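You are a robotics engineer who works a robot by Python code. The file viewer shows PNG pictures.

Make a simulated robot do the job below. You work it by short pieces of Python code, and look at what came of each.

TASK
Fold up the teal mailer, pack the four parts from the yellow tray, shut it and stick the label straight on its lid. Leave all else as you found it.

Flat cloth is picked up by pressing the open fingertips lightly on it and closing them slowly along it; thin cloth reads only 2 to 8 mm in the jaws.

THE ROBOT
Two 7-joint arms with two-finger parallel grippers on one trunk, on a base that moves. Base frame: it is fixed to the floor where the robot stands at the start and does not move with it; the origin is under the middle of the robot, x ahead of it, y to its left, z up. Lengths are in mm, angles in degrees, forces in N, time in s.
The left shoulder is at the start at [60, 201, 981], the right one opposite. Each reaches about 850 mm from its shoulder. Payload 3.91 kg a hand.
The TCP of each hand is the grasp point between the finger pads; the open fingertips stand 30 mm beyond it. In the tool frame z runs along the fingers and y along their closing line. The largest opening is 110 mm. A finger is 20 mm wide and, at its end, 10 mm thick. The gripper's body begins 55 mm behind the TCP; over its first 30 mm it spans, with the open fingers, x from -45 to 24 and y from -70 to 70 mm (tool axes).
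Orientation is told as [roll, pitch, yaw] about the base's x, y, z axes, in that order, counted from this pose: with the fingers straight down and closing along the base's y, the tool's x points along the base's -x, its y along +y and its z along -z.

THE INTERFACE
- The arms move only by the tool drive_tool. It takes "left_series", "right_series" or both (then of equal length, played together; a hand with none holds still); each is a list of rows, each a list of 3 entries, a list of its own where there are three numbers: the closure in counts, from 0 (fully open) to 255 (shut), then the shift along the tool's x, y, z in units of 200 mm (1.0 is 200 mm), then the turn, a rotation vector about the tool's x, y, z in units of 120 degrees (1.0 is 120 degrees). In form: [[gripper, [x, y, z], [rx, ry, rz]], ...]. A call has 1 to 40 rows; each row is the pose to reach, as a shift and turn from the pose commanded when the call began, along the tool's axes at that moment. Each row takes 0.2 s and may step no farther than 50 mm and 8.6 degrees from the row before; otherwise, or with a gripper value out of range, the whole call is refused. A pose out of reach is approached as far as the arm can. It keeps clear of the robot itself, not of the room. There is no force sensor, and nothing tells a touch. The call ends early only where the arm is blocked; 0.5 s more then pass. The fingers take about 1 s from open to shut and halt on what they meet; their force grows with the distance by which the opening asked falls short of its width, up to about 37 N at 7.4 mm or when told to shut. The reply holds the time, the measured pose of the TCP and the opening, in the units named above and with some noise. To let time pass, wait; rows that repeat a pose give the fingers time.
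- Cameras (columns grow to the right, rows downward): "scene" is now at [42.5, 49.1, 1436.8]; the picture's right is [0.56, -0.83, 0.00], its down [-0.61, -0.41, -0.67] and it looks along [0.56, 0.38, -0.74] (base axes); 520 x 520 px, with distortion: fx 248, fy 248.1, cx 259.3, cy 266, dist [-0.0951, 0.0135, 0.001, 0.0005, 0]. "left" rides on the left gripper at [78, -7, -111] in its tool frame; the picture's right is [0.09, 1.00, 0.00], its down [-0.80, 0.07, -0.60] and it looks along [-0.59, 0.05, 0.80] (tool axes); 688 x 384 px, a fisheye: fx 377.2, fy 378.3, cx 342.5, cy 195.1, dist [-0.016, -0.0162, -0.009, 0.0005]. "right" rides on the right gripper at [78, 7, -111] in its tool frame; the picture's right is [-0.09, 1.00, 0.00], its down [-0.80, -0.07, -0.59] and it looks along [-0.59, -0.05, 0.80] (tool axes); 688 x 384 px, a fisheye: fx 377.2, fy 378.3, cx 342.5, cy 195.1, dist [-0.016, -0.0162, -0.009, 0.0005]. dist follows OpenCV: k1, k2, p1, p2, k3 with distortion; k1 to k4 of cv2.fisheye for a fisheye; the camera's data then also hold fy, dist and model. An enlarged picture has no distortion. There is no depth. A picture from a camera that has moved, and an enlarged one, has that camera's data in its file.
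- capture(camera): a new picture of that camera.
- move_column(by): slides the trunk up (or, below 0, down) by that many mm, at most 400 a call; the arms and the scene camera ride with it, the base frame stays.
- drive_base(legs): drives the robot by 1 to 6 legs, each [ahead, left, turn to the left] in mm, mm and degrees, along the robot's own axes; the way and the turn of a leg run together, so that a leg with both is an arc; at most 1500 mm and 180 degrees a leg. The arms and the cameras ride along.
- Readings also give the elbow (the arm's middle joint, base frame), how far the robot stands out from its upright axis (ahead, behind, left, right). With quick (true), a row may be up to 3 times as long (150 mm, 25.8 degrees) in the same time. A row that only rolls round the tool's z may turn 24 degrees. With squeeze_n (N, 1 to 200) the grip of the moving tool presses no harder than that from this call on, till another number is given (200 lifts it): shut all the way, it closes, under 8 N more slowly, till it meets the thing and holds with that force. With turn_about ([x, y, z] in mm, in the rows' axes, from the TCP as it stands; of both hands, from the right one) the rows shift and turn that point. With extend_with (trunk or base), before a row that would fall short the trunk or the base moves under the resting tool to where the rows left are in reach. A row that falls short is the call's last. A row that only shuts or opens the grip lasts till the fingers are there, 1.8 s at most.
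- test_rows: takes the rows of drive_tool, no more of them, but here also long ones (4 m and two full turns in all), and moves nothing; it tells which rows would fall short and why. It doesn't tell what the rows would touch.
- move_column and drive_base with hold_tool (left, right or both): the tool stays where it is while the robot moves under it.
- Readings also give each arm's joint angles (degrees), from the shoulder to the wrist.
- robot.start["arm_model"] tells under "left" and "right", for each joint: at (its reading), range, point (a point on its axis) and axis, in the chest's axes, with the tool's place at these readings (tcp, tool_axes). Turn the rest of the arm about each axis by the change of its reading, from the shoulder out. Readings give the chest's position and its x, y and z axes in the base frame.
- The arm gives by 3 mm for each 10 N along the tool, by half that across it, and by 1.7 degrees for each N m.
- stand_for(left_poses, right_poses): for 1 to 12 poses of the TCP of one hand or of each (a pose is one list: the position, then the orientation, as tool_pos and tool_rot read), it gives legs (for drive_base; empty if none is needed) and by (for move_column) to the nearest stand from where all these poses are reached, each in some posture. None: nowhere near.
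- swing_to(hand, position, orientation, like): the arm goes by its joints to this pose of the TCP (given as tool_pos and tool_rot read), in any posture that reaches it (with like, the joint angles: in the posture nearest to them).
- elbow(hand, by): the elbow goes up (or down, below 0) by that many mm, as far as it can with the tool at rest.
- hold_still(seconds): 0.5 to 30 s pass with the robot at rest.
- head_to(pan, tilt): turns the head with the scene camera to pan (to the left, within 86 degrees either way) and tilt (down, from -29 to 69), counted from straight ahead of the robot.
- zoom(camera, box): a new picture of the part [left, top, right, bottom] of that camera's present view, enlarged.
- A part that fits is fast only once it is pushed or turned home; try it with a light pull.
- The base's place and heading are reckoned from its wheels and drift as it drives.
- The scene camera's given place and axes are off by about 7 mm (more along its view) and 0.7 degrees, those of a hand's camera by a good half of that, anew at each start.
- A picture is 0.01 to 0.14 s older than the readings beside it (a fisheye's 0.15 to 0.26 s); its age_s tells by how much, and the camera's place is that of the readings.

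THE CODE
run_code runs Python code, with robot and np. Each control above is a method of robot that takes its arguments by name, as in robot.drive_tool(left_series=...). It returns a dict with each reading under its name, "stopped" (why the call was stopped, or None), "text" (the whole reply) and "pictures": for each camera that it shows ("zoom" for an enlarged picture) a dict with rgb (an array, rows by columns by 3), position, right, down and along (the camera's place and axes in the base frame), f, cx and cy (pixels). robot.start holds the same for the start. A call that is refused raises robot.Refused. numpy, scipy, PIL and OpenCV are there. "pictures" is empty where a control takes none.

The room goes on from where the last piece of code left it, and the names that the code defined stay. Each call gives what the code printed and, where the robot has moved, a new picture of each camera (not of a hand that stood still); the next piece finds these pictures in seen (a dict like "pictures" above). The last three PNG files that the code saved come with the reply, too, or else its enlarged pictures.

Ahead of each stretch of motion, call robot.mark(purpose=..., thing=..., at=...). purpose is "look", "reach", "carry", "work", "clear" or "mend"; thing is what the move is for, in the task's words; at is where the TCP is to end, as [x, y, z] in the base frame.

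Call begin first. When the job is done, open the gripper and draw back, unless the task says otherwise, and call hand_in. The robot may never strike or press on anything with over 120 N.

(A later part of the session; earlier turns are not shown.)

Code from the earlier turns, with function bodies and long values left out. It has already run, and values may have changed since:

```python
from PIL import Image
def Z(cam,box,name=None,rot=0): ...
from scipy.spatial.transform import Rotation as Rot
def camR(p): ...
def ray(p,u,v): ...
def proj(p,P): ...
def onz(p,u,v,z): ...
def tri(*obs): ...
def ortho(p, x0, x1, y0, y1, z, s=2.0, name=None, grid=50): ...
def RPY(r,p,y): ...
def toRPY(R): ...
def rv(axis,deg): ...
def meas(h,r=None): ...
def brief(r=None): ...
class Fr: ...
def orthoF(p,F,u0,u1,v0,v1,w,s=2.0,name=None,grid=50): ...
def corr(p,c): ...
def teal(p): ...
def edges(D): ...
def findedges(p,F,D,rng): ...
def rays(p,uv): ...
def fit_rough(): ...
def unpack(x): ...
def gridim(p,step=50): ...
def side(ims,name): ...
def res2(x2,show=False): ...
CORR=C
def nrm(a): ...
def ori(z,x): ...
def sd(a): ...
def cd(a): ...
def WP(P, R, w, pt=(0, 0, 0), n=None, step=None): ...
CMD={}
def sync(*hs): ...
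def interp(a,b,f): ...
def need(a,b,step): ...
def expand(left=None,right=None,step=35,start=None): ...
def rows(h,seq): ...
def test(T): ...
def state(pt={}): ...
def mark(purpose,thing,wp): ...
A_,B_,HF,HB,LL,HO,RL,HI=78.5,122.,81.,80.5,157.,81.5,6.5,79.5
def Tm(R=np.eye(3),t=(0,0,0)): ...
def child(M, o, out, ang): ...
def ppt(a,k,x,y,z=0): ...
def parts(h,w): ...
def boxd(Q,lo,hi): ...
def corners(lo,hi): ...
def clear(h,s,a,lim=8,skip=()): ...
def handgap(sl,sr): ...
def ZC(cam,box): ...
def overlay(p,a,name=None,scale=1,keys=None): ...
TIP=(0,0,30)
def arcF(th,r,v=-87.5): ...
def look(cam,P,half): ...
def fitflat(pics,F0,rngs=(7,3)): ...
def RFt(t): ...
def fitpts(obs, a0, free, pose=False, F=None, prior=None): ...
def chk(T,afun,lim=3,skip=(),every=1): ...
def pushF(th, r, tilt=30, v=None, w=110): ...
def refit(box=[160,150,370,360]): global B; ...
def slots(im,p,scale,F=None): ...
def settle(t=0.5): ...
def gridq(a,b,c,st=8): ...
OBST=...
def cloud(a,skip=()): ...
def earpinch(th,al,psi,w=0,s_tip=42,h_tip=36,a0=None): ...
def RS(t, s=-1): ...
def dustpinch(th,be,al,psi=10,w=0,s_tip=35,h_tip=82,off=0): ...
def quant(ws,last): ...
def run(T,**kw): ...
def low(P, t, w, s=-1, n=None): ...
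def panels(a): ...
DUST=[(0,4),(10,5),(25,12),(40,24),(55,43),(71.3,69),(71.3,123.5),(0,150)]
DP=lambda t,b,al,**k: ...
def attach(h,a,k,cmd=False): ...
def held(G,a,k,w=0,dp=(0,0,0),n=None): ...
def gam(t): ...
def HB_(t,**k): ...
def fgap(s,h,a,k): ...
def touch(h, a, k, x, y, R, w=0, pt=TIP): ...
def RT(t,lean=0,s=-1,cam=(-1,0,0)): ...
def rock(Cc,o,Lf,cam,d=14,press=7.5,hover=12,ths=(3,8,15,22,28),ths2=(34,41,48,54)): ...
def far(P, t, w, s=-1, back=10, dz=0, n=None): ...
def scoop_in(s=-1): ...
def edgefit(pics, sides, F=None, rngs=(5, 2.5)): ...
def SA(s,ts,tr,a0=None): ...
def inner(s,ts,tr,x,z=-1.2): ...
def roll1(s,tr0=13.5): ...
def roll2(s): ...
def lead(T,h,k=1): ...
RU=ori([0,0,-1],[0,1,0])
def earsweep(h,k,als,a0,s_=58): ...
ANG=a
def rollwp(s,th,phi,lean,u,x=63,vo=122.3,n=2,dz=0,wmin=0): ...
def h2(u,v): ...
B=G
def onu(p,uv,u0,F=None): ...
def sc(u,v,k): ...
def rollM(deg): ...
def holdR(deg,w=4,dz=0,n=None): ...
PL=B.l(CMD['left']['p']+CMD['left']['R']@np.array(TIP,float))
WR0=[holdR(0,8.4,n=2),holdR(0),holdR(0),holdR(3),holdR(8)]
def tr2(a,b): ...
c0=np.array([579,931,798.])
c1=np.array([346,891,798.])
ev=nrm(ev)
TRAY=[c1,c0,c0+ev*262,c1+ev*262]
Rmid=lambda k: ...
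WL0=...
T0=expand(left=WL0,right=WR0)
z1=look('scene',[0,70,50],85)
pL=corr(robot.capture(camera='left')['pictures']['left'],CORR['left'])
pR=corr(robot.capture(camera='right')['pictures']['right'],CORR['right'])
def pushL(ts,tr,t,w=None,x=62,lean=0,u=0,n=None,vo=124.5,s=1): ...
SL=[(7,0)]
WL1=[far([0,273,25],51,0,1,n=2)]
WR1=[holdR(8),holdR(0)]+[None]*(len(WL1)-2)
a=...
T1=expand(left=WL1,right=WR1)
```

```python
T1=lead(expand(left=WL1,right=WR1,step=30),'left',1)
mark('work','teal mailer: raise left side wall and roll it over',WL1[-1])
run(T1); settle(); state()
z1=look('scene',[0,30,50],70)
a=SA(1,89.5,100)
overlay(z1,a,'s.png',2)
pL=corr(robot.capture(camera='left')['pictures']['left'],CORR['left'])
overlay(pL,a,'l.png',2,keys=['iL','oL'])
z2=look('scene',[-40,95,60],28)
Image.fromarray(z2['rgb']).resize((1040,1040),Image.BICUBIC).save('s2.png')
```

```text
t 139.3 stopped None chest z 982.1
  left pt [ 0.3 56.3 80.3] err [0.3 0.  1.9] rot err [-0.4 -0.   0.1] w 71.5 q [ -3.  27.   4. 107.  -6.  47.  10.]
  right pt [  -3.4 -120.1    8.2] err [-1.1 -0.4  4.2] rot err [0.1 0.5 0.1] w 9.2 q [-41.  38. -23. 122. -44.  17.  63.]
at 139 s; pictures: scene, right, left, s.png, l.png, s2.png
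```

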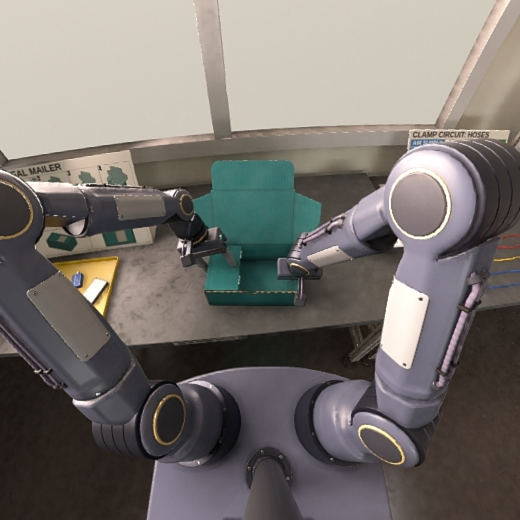

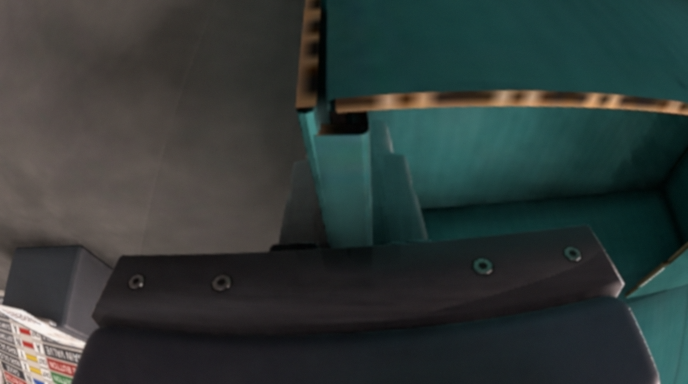

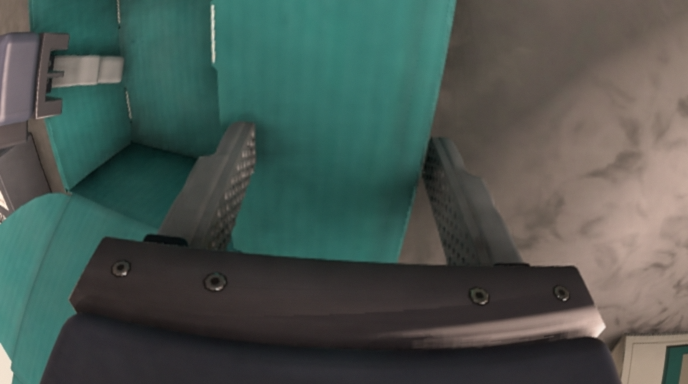

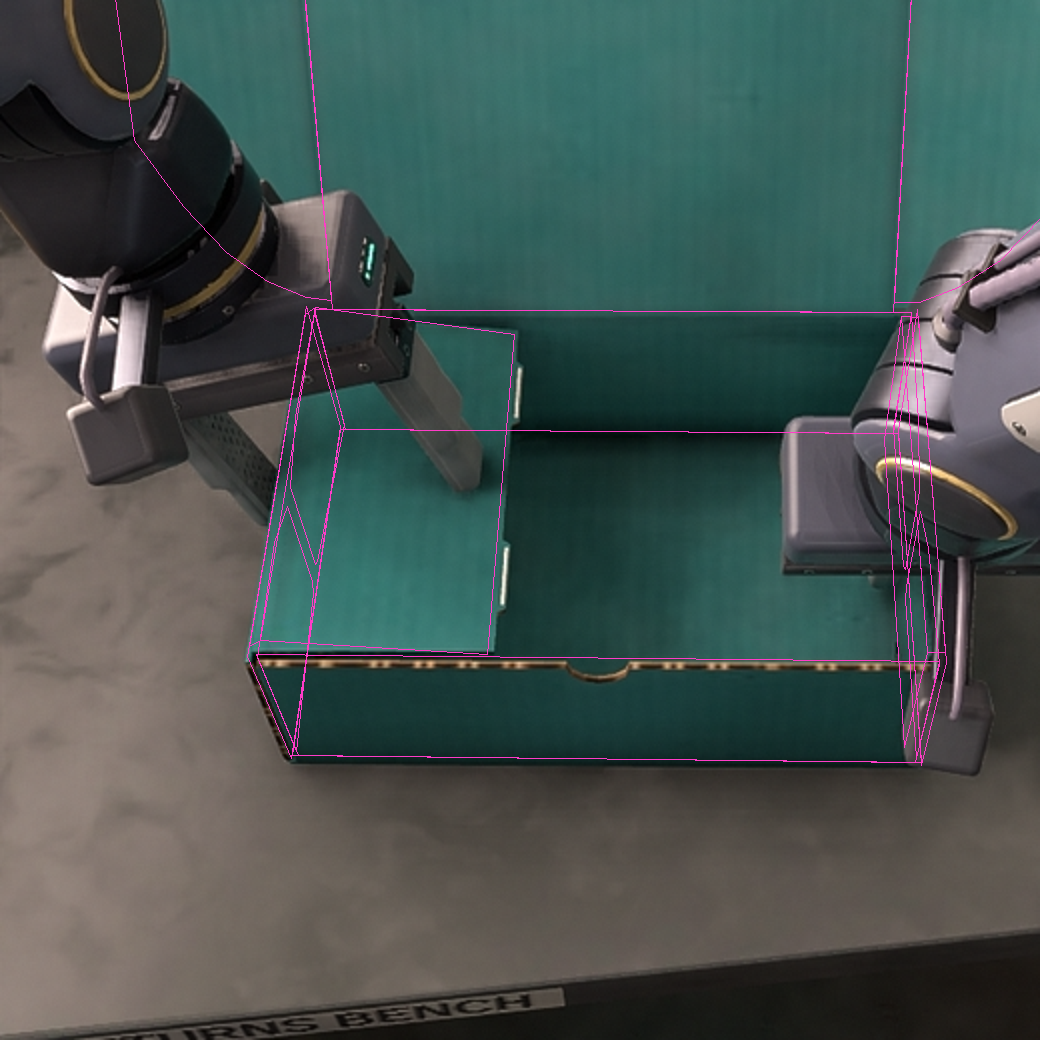

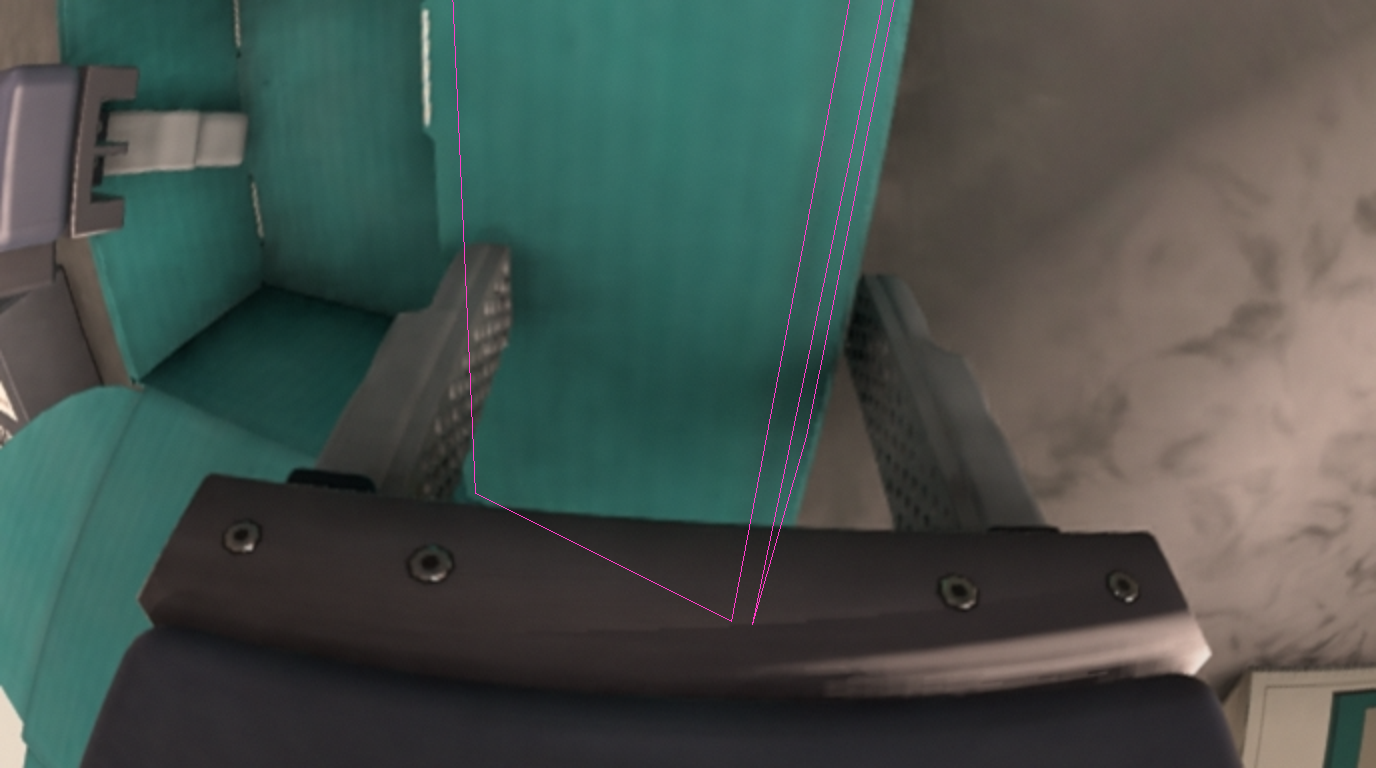

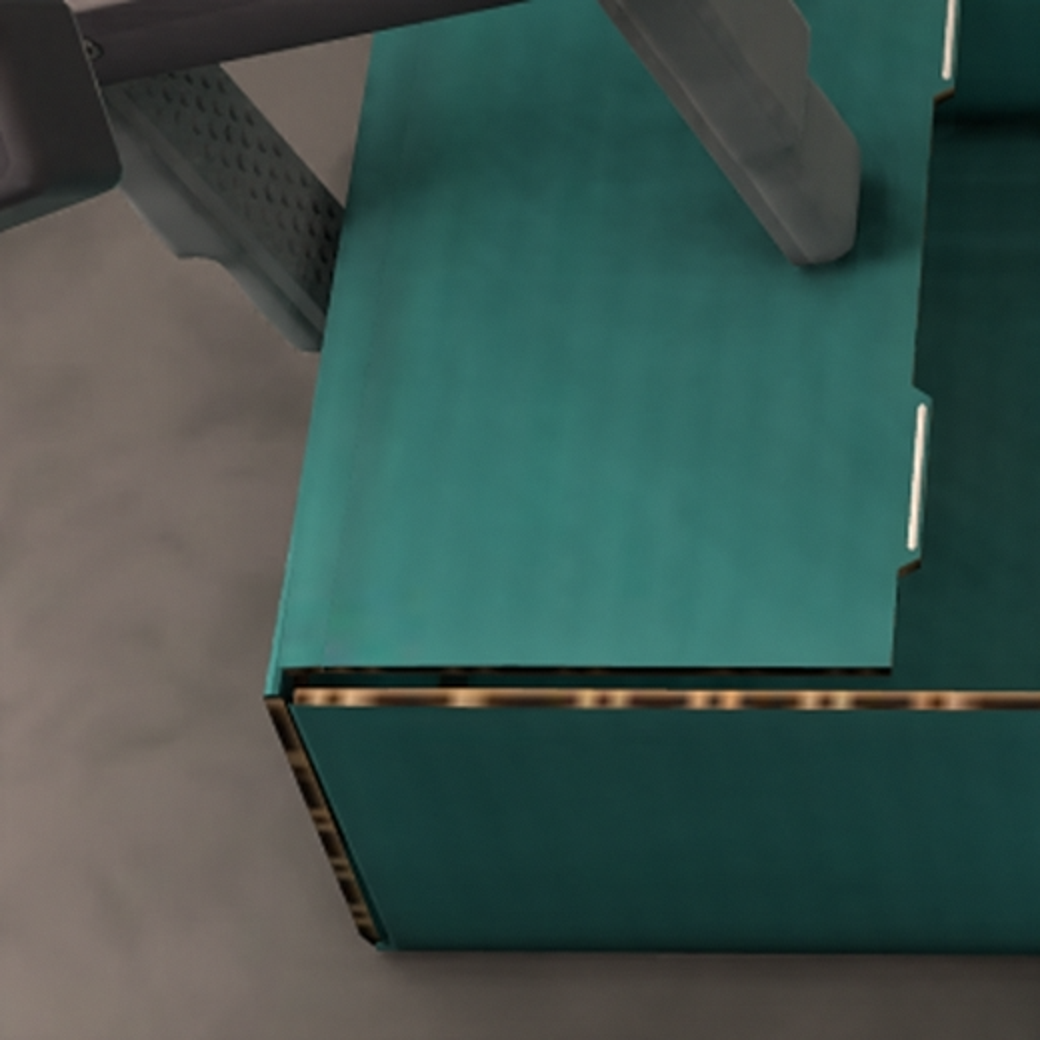

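```python
def rollL(th,phi,t,lean,u,x=61,vo=124.5,n=2,dz=0,w=None):
    P=np.array([u,122.5-6.5*sd(phi)-x*cd(th)-1.2*sd(th),82.9+6.5*cd(phi)-x*sd(th)+1.2*cd(th)+dz]); R=RT(t,lean,1)
    op=(vo-P[1])/abs(R[1,1]) if w is None else w
    return WP(P,R,op,(8*min(1,lean/6),-op/2,30),n=n)
Wa=[rollL(14,100,12,1,-1),rollL(26,100,7,4,-5)]
Wb=[rollL(38,100,3,8,-6),rollL(50,100,0,12,-5),rollL(61,98,0,16,-3)]
for w in Wa+Wb: print(B.l(w['p']+w['R']@w['pt']),round(w['w'],1))
test(expand(left=Wa+Wb))
mark('work','teal mailer: roll left inner wall down',Wb[-1])
run(expand(left=Wa)); state()
e=np.linalg.norm(meas('left')[0]-CMD['left']['p'])
if e<4:
    run(expand(left=Wb)); 
settle(); state()
z1=look('scene',[0,30,50],70); Image.fromarray(z1['rgb']).resize((1040,1040),Image.BICUBIC).save('s.png')
z2=look('scene',[-40,95,60],28)
Image.fromarray(z2['rgb']).resize((1040,1040),Image.BICUBIC).save('s2.png')
```

```text
[-1.  56.6 68.2] 69.4
[-5.  60.7 56.1] 64.2
[-6.  67.3 45.2] 57.3
[-5.  76.  35.8] 48.5
[-3.  85.4 29.2] 39.1
test: 10 rows; every row is in reach
t 140.5 stopped None chest z 982.2
  left pt [-3.5 61.1 59.2] err [1.7 0.4 3. ] rot err [-0.2 -0.2 -0.3] w 64.2 q [-13.  28.  -2. 110. -19.  42.  24.]
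  right pt [  -3.4 -120.2    8.2] err [-1.1 -0.5  4.2] rot err [0.1 0.5 0.1] w 9.2 q [-41.  38. -23. 122. -44.  17.  63.]
t 142.7 stopped None chest z 981.0
  left pt [-3.4 84.9 32.1] err [-0.3 -0.5  2.8] rot err [-0.2  0.1 -0.1] w 39.5 q [-25.  29. -14. 120. -39.  26.  44.]
  right pt [  -3.4 -120.7    8.2] err [-1.1 -0.9  4.2] rot err [-0.   0.4  0.1] w 9.2 q [-41.  38. -23. 121. -44.  17.  63.]
at 143 s; pictures: scene, left, s.png, s2.png
```

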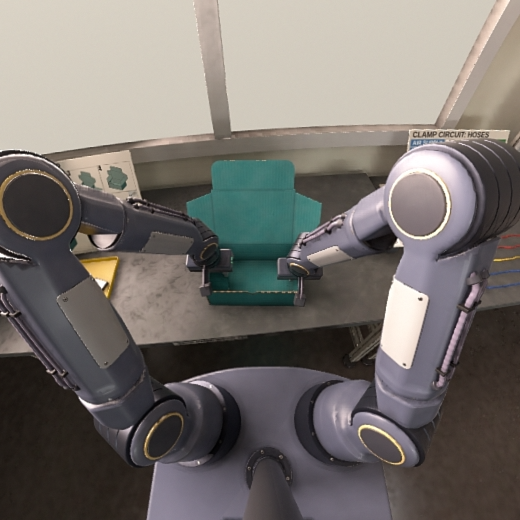

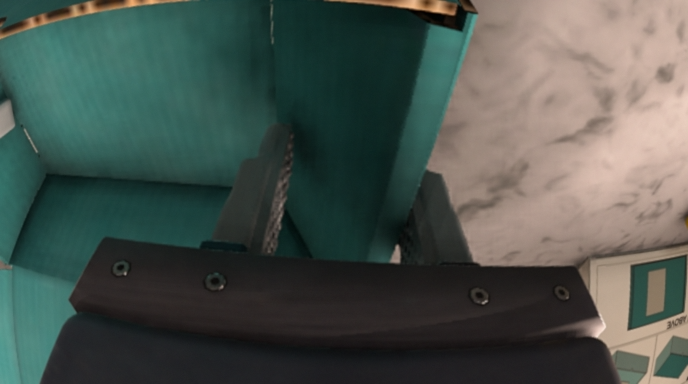

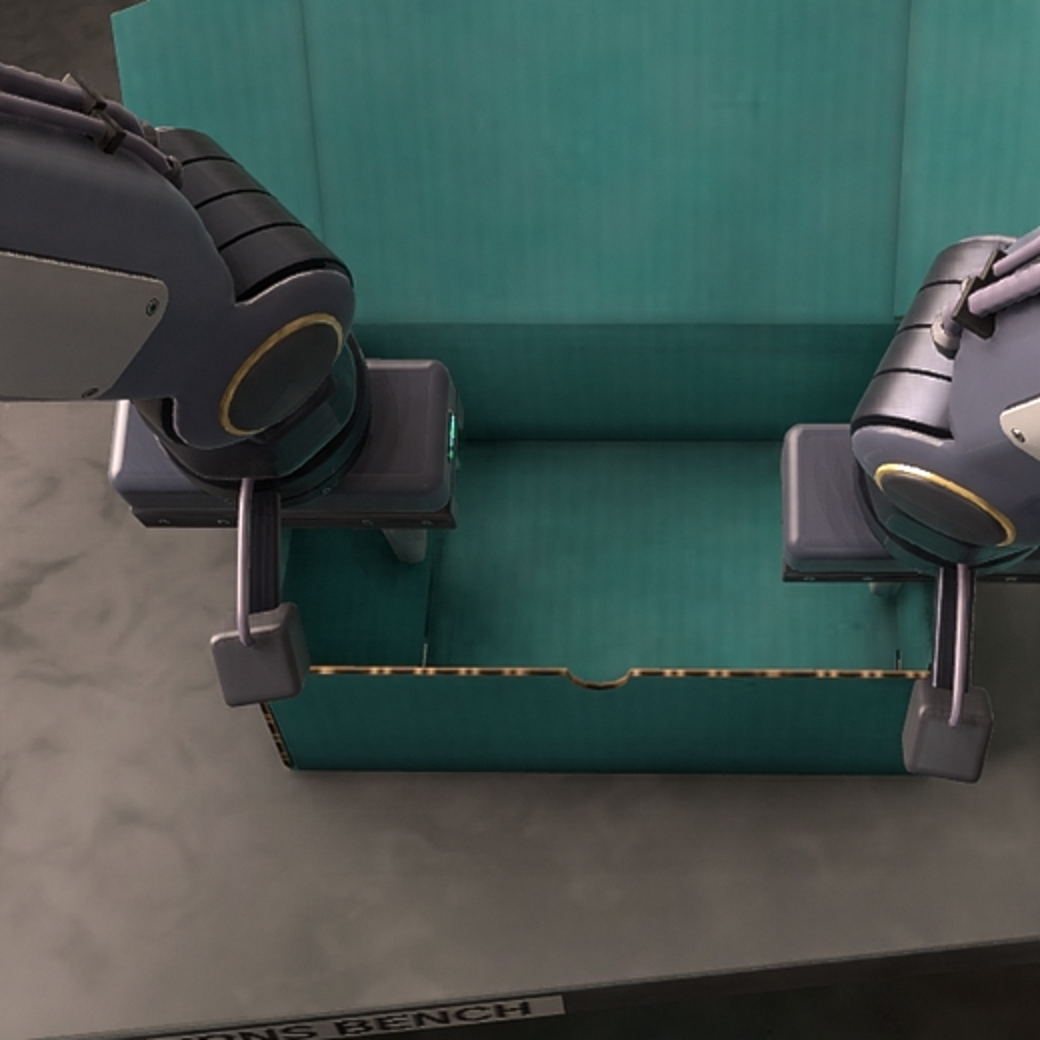

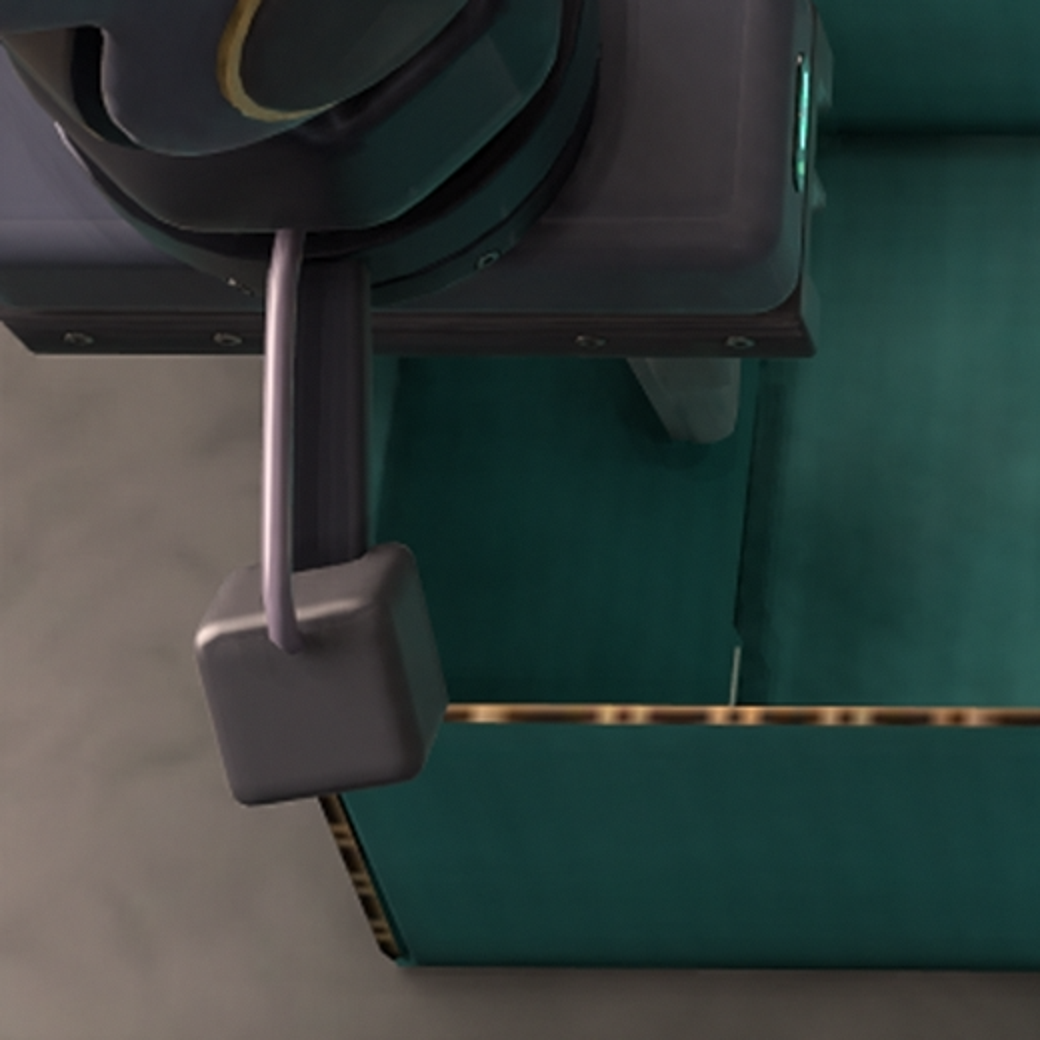

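```python
zl=ZC('left',[385,0,495,80]); 
Image.fromarray(zl['rgb']).resize((1032,1032),Image.BICUBIC).save('l.png'); print(B.l(zl['position']))
```

```text
[-106.1   99.7  146.1]
at 143 s; pictures: l.png
```

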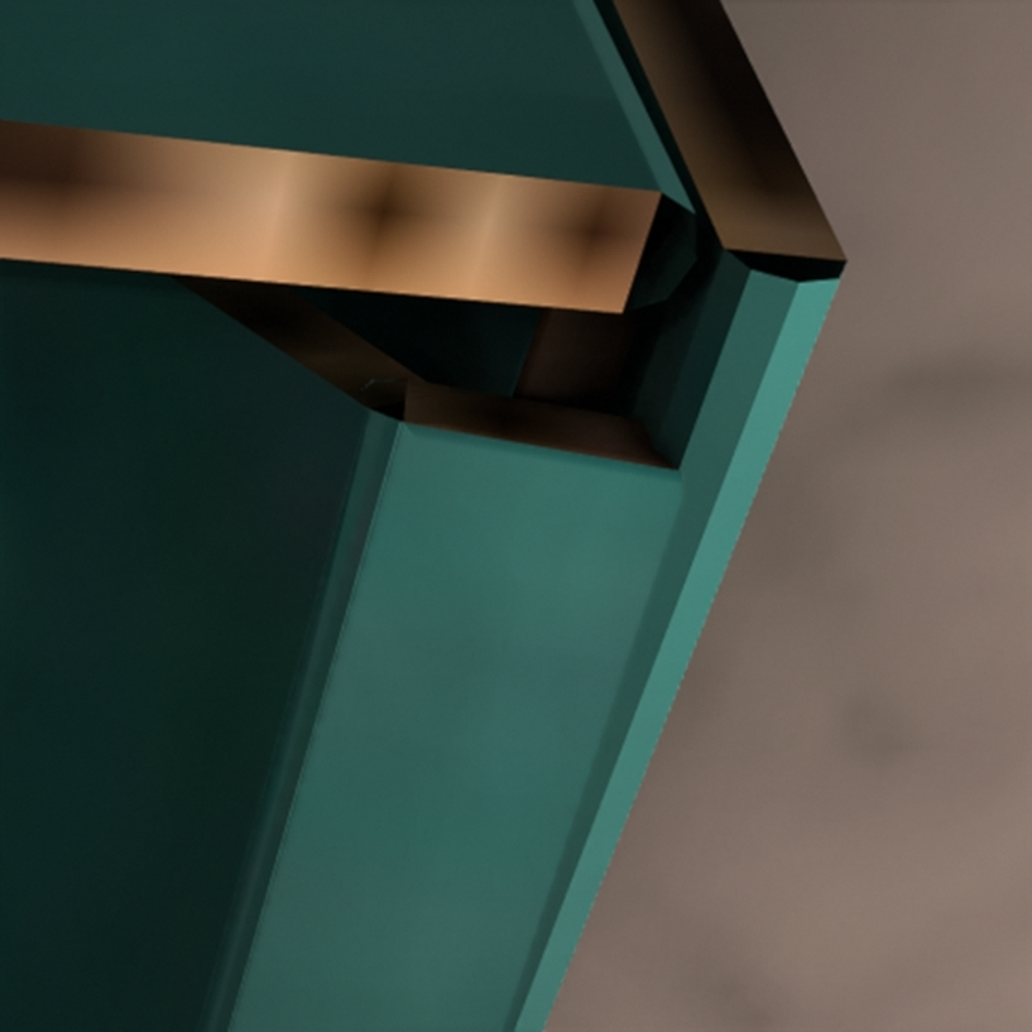

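```python
print(onu(zl,sc(846,261,1.5),-81),onu(zl,sc(725,249,1.5),-81))
RL20=RT(0,20,1)
Wc=[rollL(72,96,0,19,-2),rollL(82,80,0,20,-1),WP([-1,119.8,25],RL20,5,(8,0,30),n=2),WP([-1,119.8,25],RL20,5,(8,0,30),n=1)]
for w in Wc: print(B.l(w['p']+w['R']@w['pt']),round(w['w'],1))
mark('work','teal mailer: press left inner wall out against the ears',Wc[-1])
run(expand(left=Wc)); settle(); state()
zl=ZC('left',[300,0,420,120]); 
Image.fromarray(zl['rgb']).resize((1032,1032),Image.BICUBIC).save('l.png')
z2=look('scene',[-25,116,3],43)
Image.fromarray(z2['rgb']).resize((1040,1040),Image.BICUBIC).save('s2.png')
```

```text
[-81.  125.3  81. ] [-81.  122.6  81. ]
[-2.  96.  24.6] 28.5
[ -1.  106.4  23.8] 18.1
[ -1.  119.8  25. ] 5
[ -1.  119.8  25. ] 5
t 145.1 stopped None chest z 981.0
  left pt [ -2.5 118.1  28.3] err [-1.5 -1.1  3.3] rot err [-1.2 -0.   0.1] w 14.3 q [-27.  27. -19. 124. -44.  18.  48.]
  right pt [  -3.4 -120.7    8.2] err [-1.1 -0.9  4.2] rot err [-0.   0.4  0.1] w 9.2 q [-41.  38. -23. 121. -44.  17.  63.]
at 145 s; pictures: scene, left, l.png, s2.png
```

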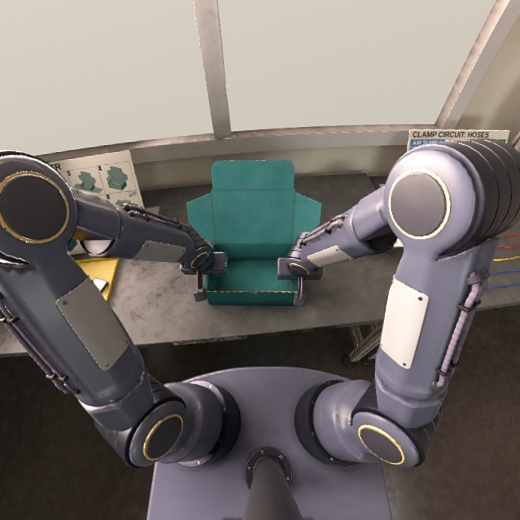

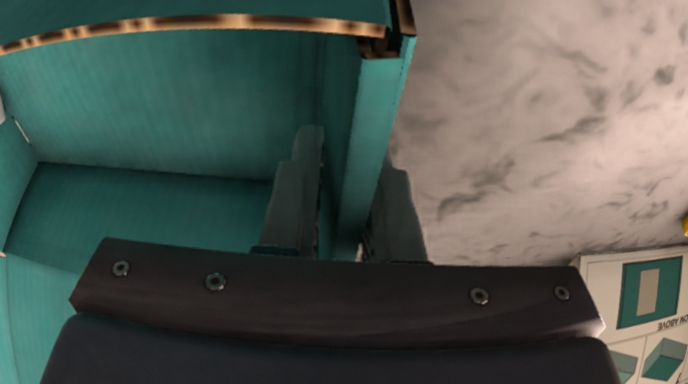

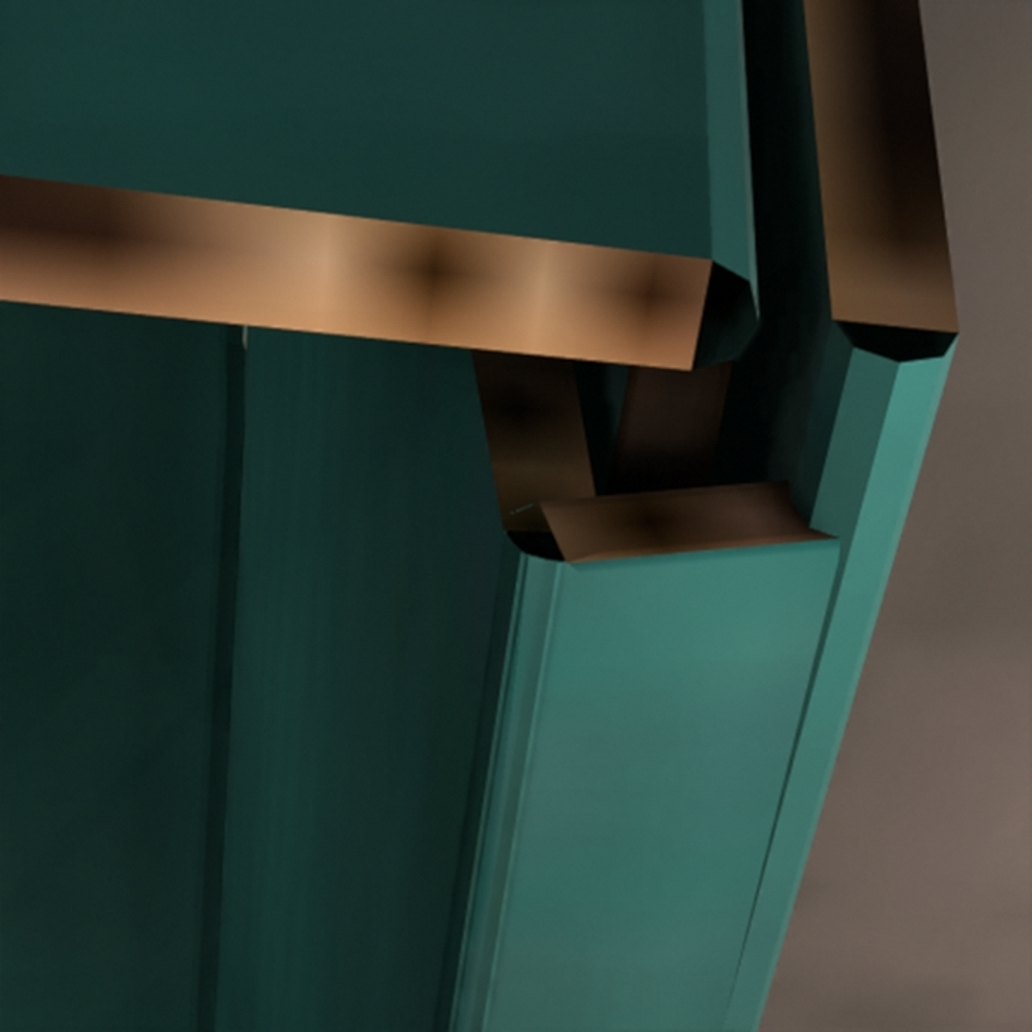

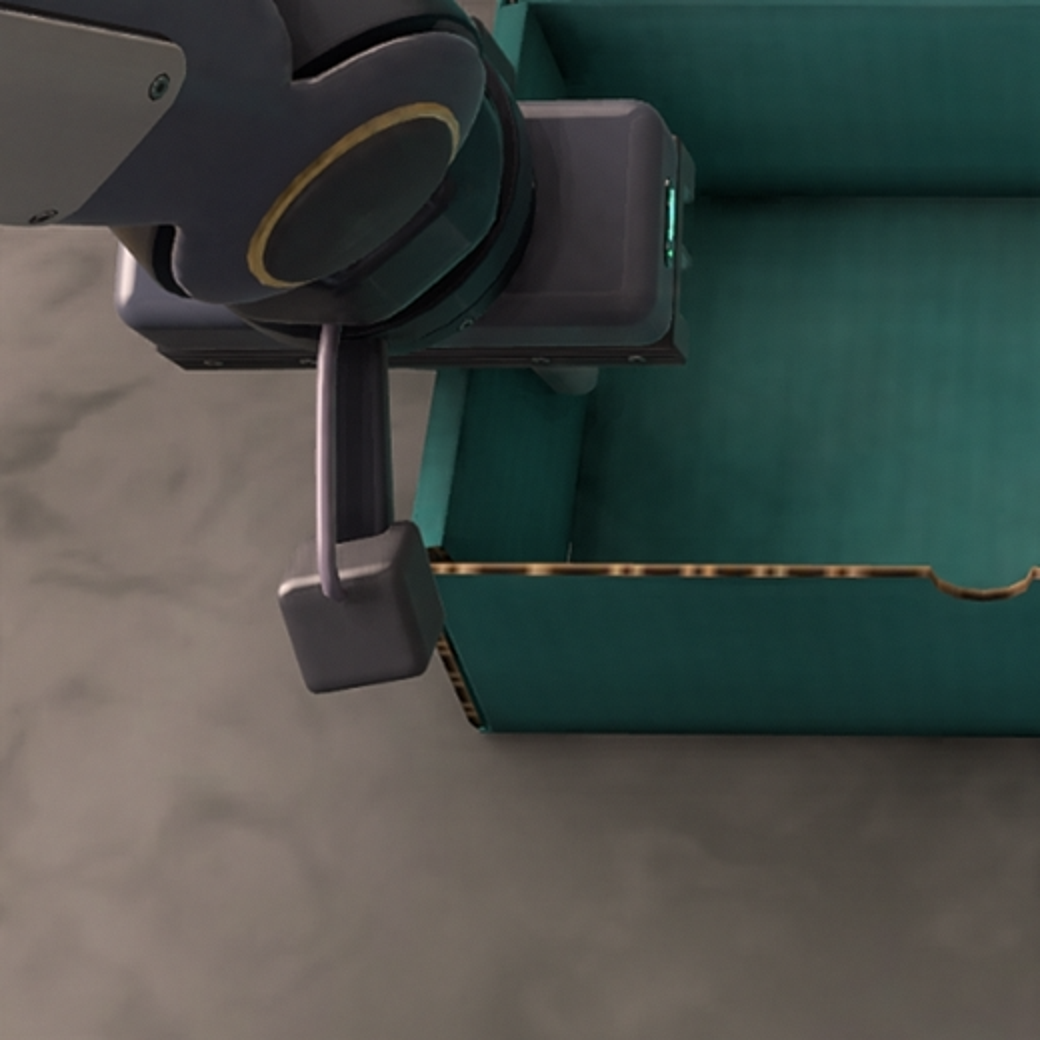

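```python
Rm=RT(-1.5,20,1)
Wd=[WP([-1,117,27.5],RL20,18,(8,0,30),n=2),WP([-1,116.2,13],Rm,18,(8,0,30),n=3),WP([-1,117,13],Rm,3,(8,0,30),n=1),WP([-1,120,14.5],RL20,3,(8,0,30),n=3)]
mark('work','teal mailer: press left inner wall out against the ears',Wd[-1])
run(expand(left=Wd)); settle(); state()
zl=ZC('left',[300,40,420,160]); 
Image.fromarray(zl['rgb']).resize((1032,1032),Image.BICUBIC).save('l.png')
z2=look('scene',[-25,116,3],43)
Image.fromarray(z2['rgb']).resize((1040,1040),Image.BICUBIC).save('s2.png')
```

```text
t 148.4 stopped None chest z 981.0
  left pt [ -1.  118.9  21.3] err [-0.2 -1.1  6.8] rot err [-0.1 -0.3 -0.1] w 9.1 q [-30.  30. -22. 124. -46.  16.  51.]
  right pt [  -3.9 -121.5    7. ] err [-1.7 -1.7  3. ] rot err [-0.1  0.4  0. ] w 9.2 q [-41.  38. -24. 121. -44.  17.  63.]
at 148 s; pictures: scene, left, l.png, s2.png
```

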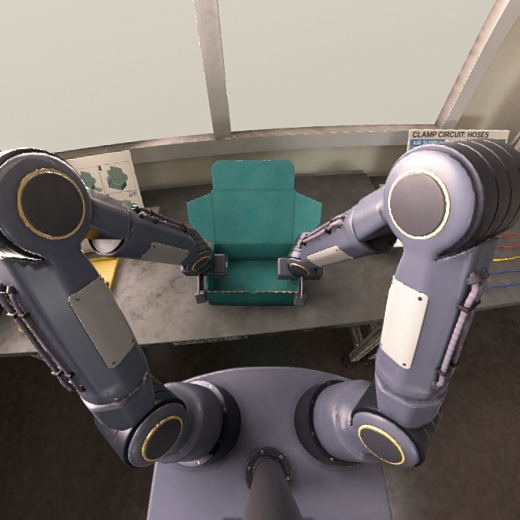

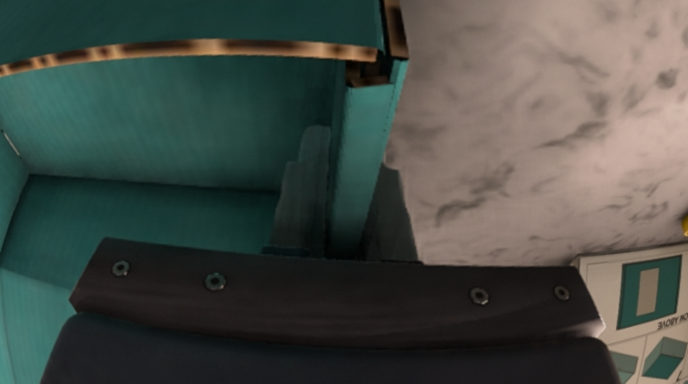

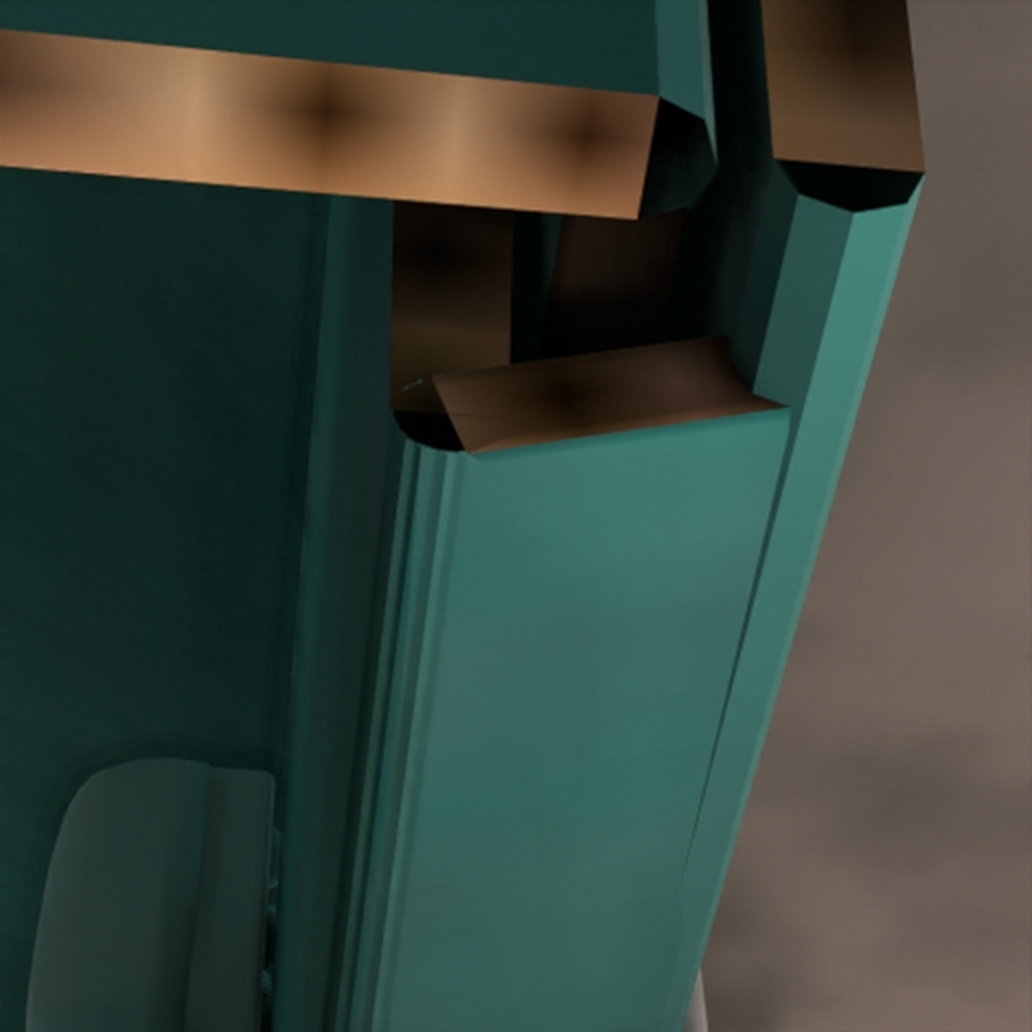

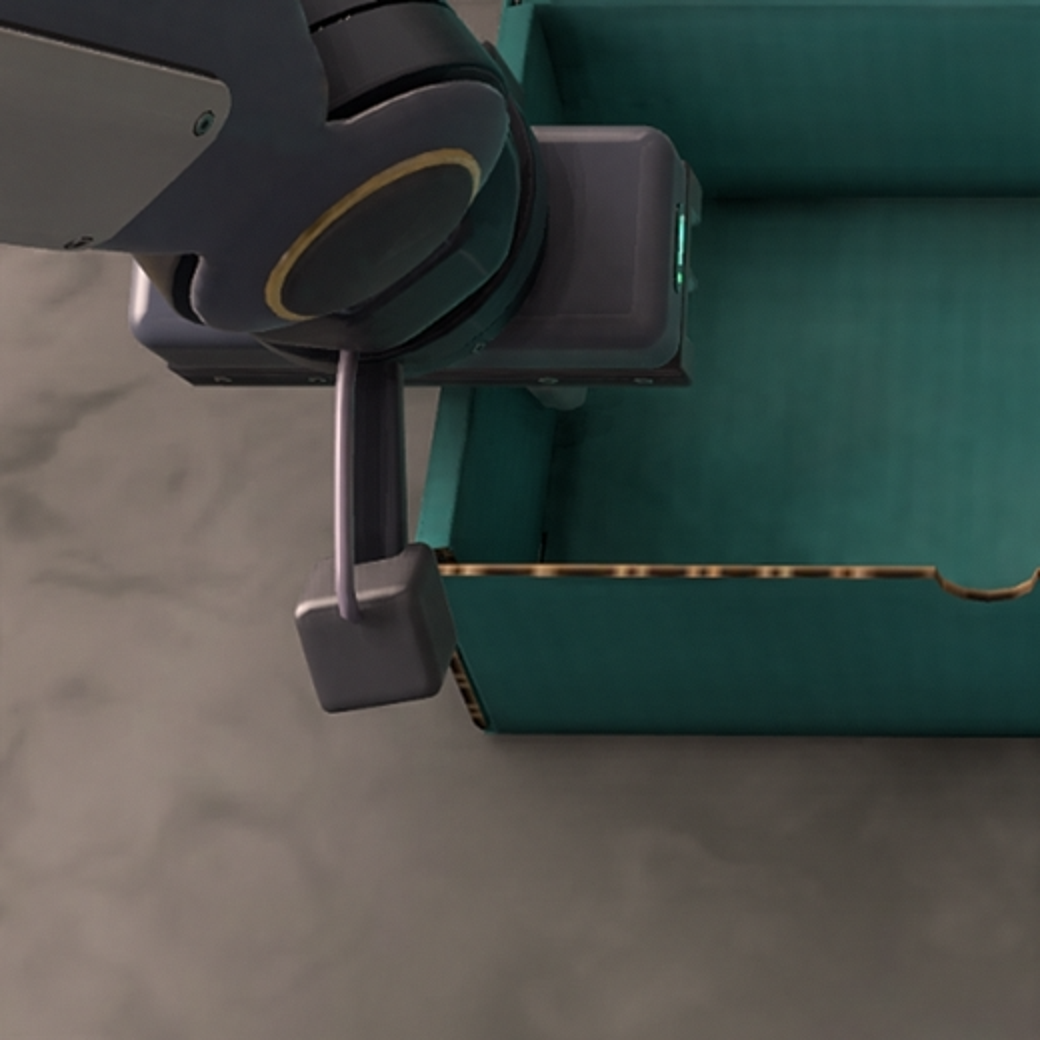

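```python
We=[WP([-1,118.9,18],RL20,8.4,(8,0,30),n=2),WP([-1,118.9,8],RL20,8.4,(8,0,30),n=3),WP([2.5,118.9,-7.5],RL20,8.4,(8,0,30),n=5)]
mark('work','teal mailer: press the left roll down into its slots',We[-1])
r=run(expand(left=We)); state()
zl=ZC('left',[305,70,425,190]); 
Image.fromarray(zl['rgb']).resize((1032,1032),Image.BICUBIC).save('l.png')
z2=look('scene',[-25,116,3],43)
Image.fromarray(z2['rgb']).resize((1040,1040),Image.BICUBIC).save('s2.png')
```

```text
t 150.6 stopped None chest z 981.6
  left pt [ -2.8 118.9   6.5] err [-4.9 -0.2 14.1] rot err [0.4 0.8 0.1] w 9.8 q [-29.  33. -22. 123. -47.  15.  52.]
  right pt [  -3.9 -121.5    7. ] err [-1.7 -1.7  3. ] rot err [-0.1  0.4  0. ] w 9.2 q [-41.  38. -23. 121. -44.  17.  63.]
at 151 s; pictures: scene, left, l.png, s2.png
```

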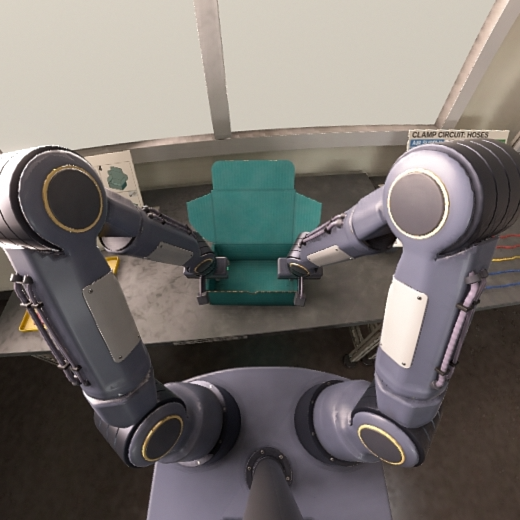

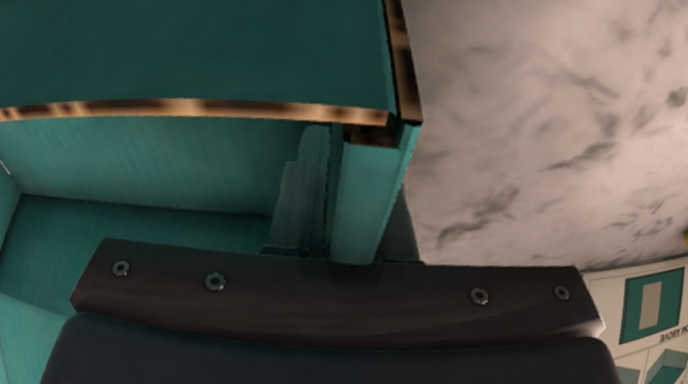

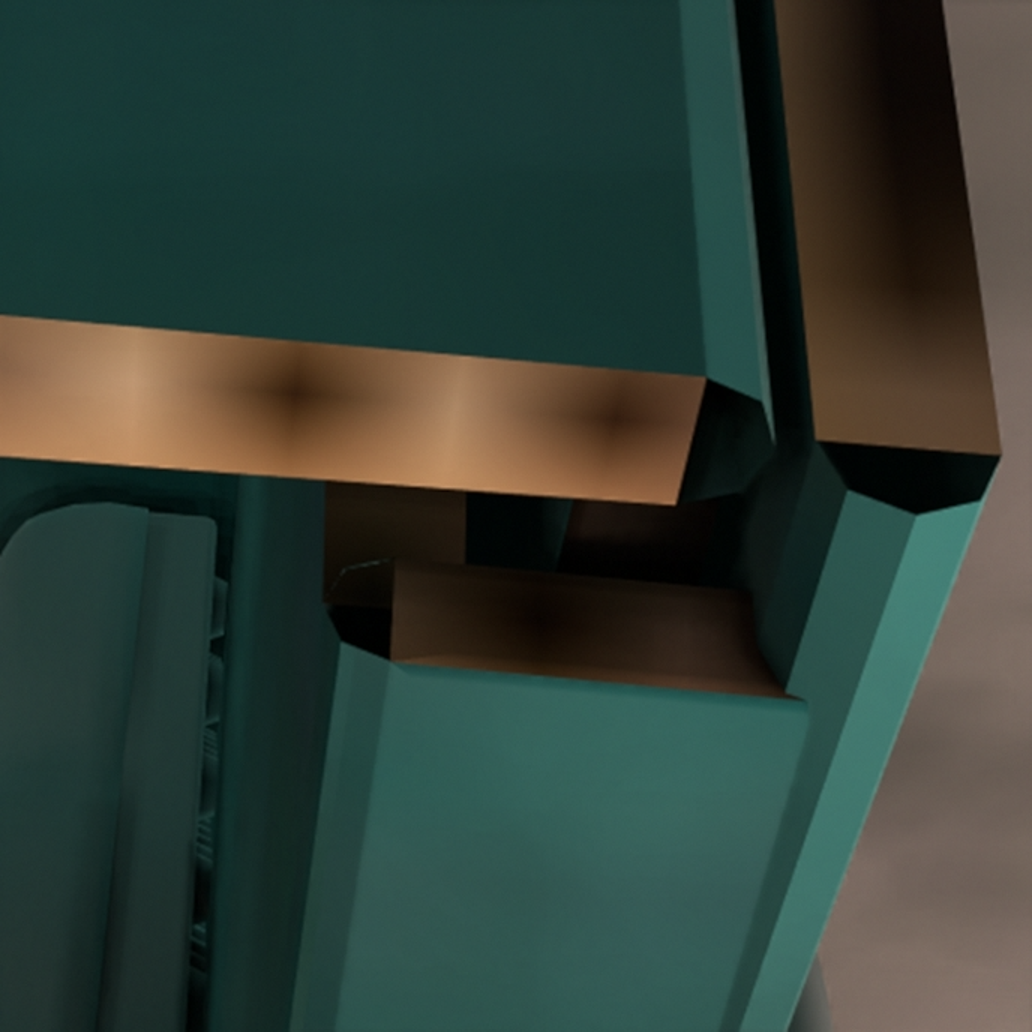

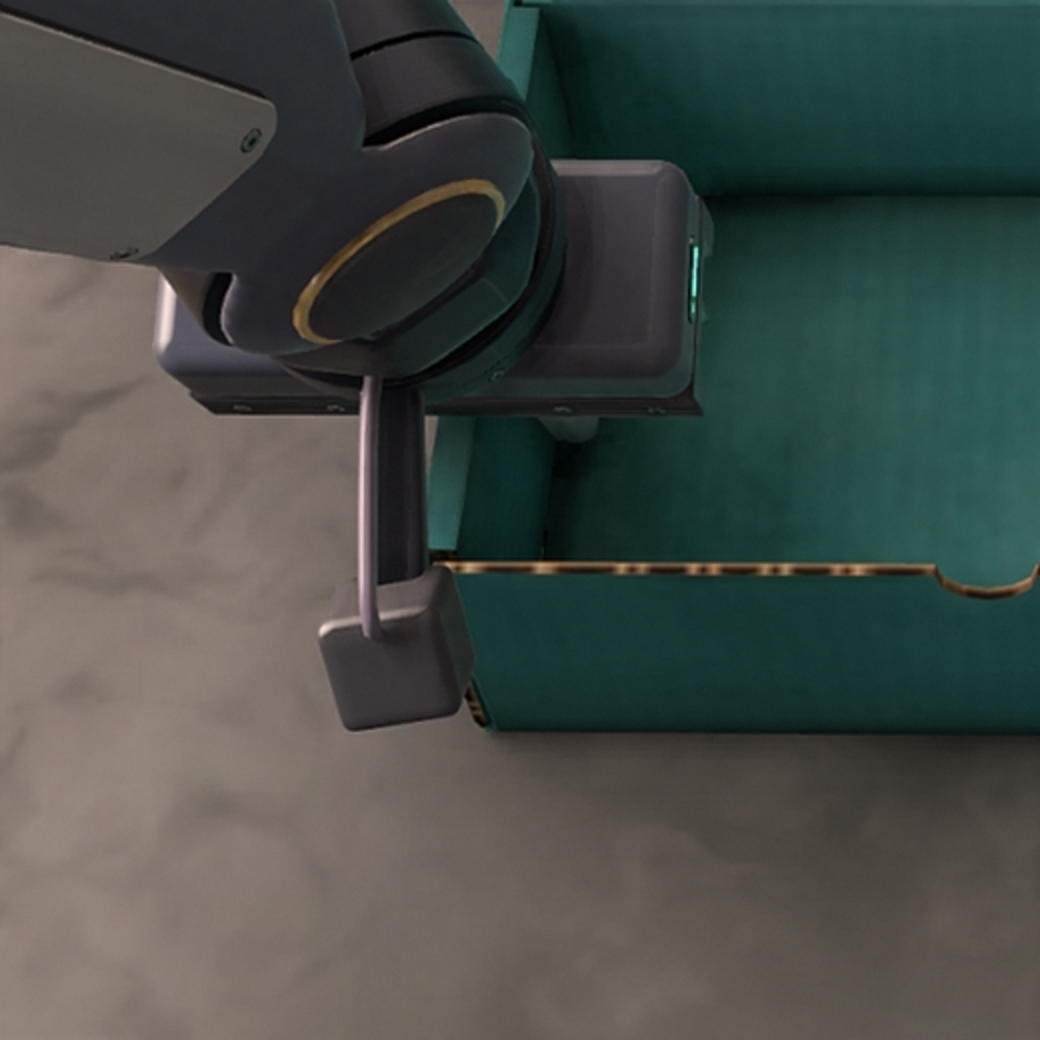

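```python
print(DUST, LL, HB)
ANG.update(oL=90,rL=90,iL=90,efL=90,ebL=90,f=90,b=90,rR=90,iR=90)
zr=ZC('right',[600,110,688,240]); Image.fromarray(zr['rgb']).save('r.png')
z1=look('scene',[100,0,170],75)
Image.fromarray(z1['rgb']).resize((1040,1040),Image.BICUBIC).save('s.png')
overlay(z1,ANG,'s2.png',2)
```

```text
[(0, 4), (10, 5), (25, 12), (40, 24), (55, 43), (71.3, 69), (71.3, 123.5), (0, 150)] 157.0 80.5
at 151 s; pictures: r.png, s.png, s2.png
```

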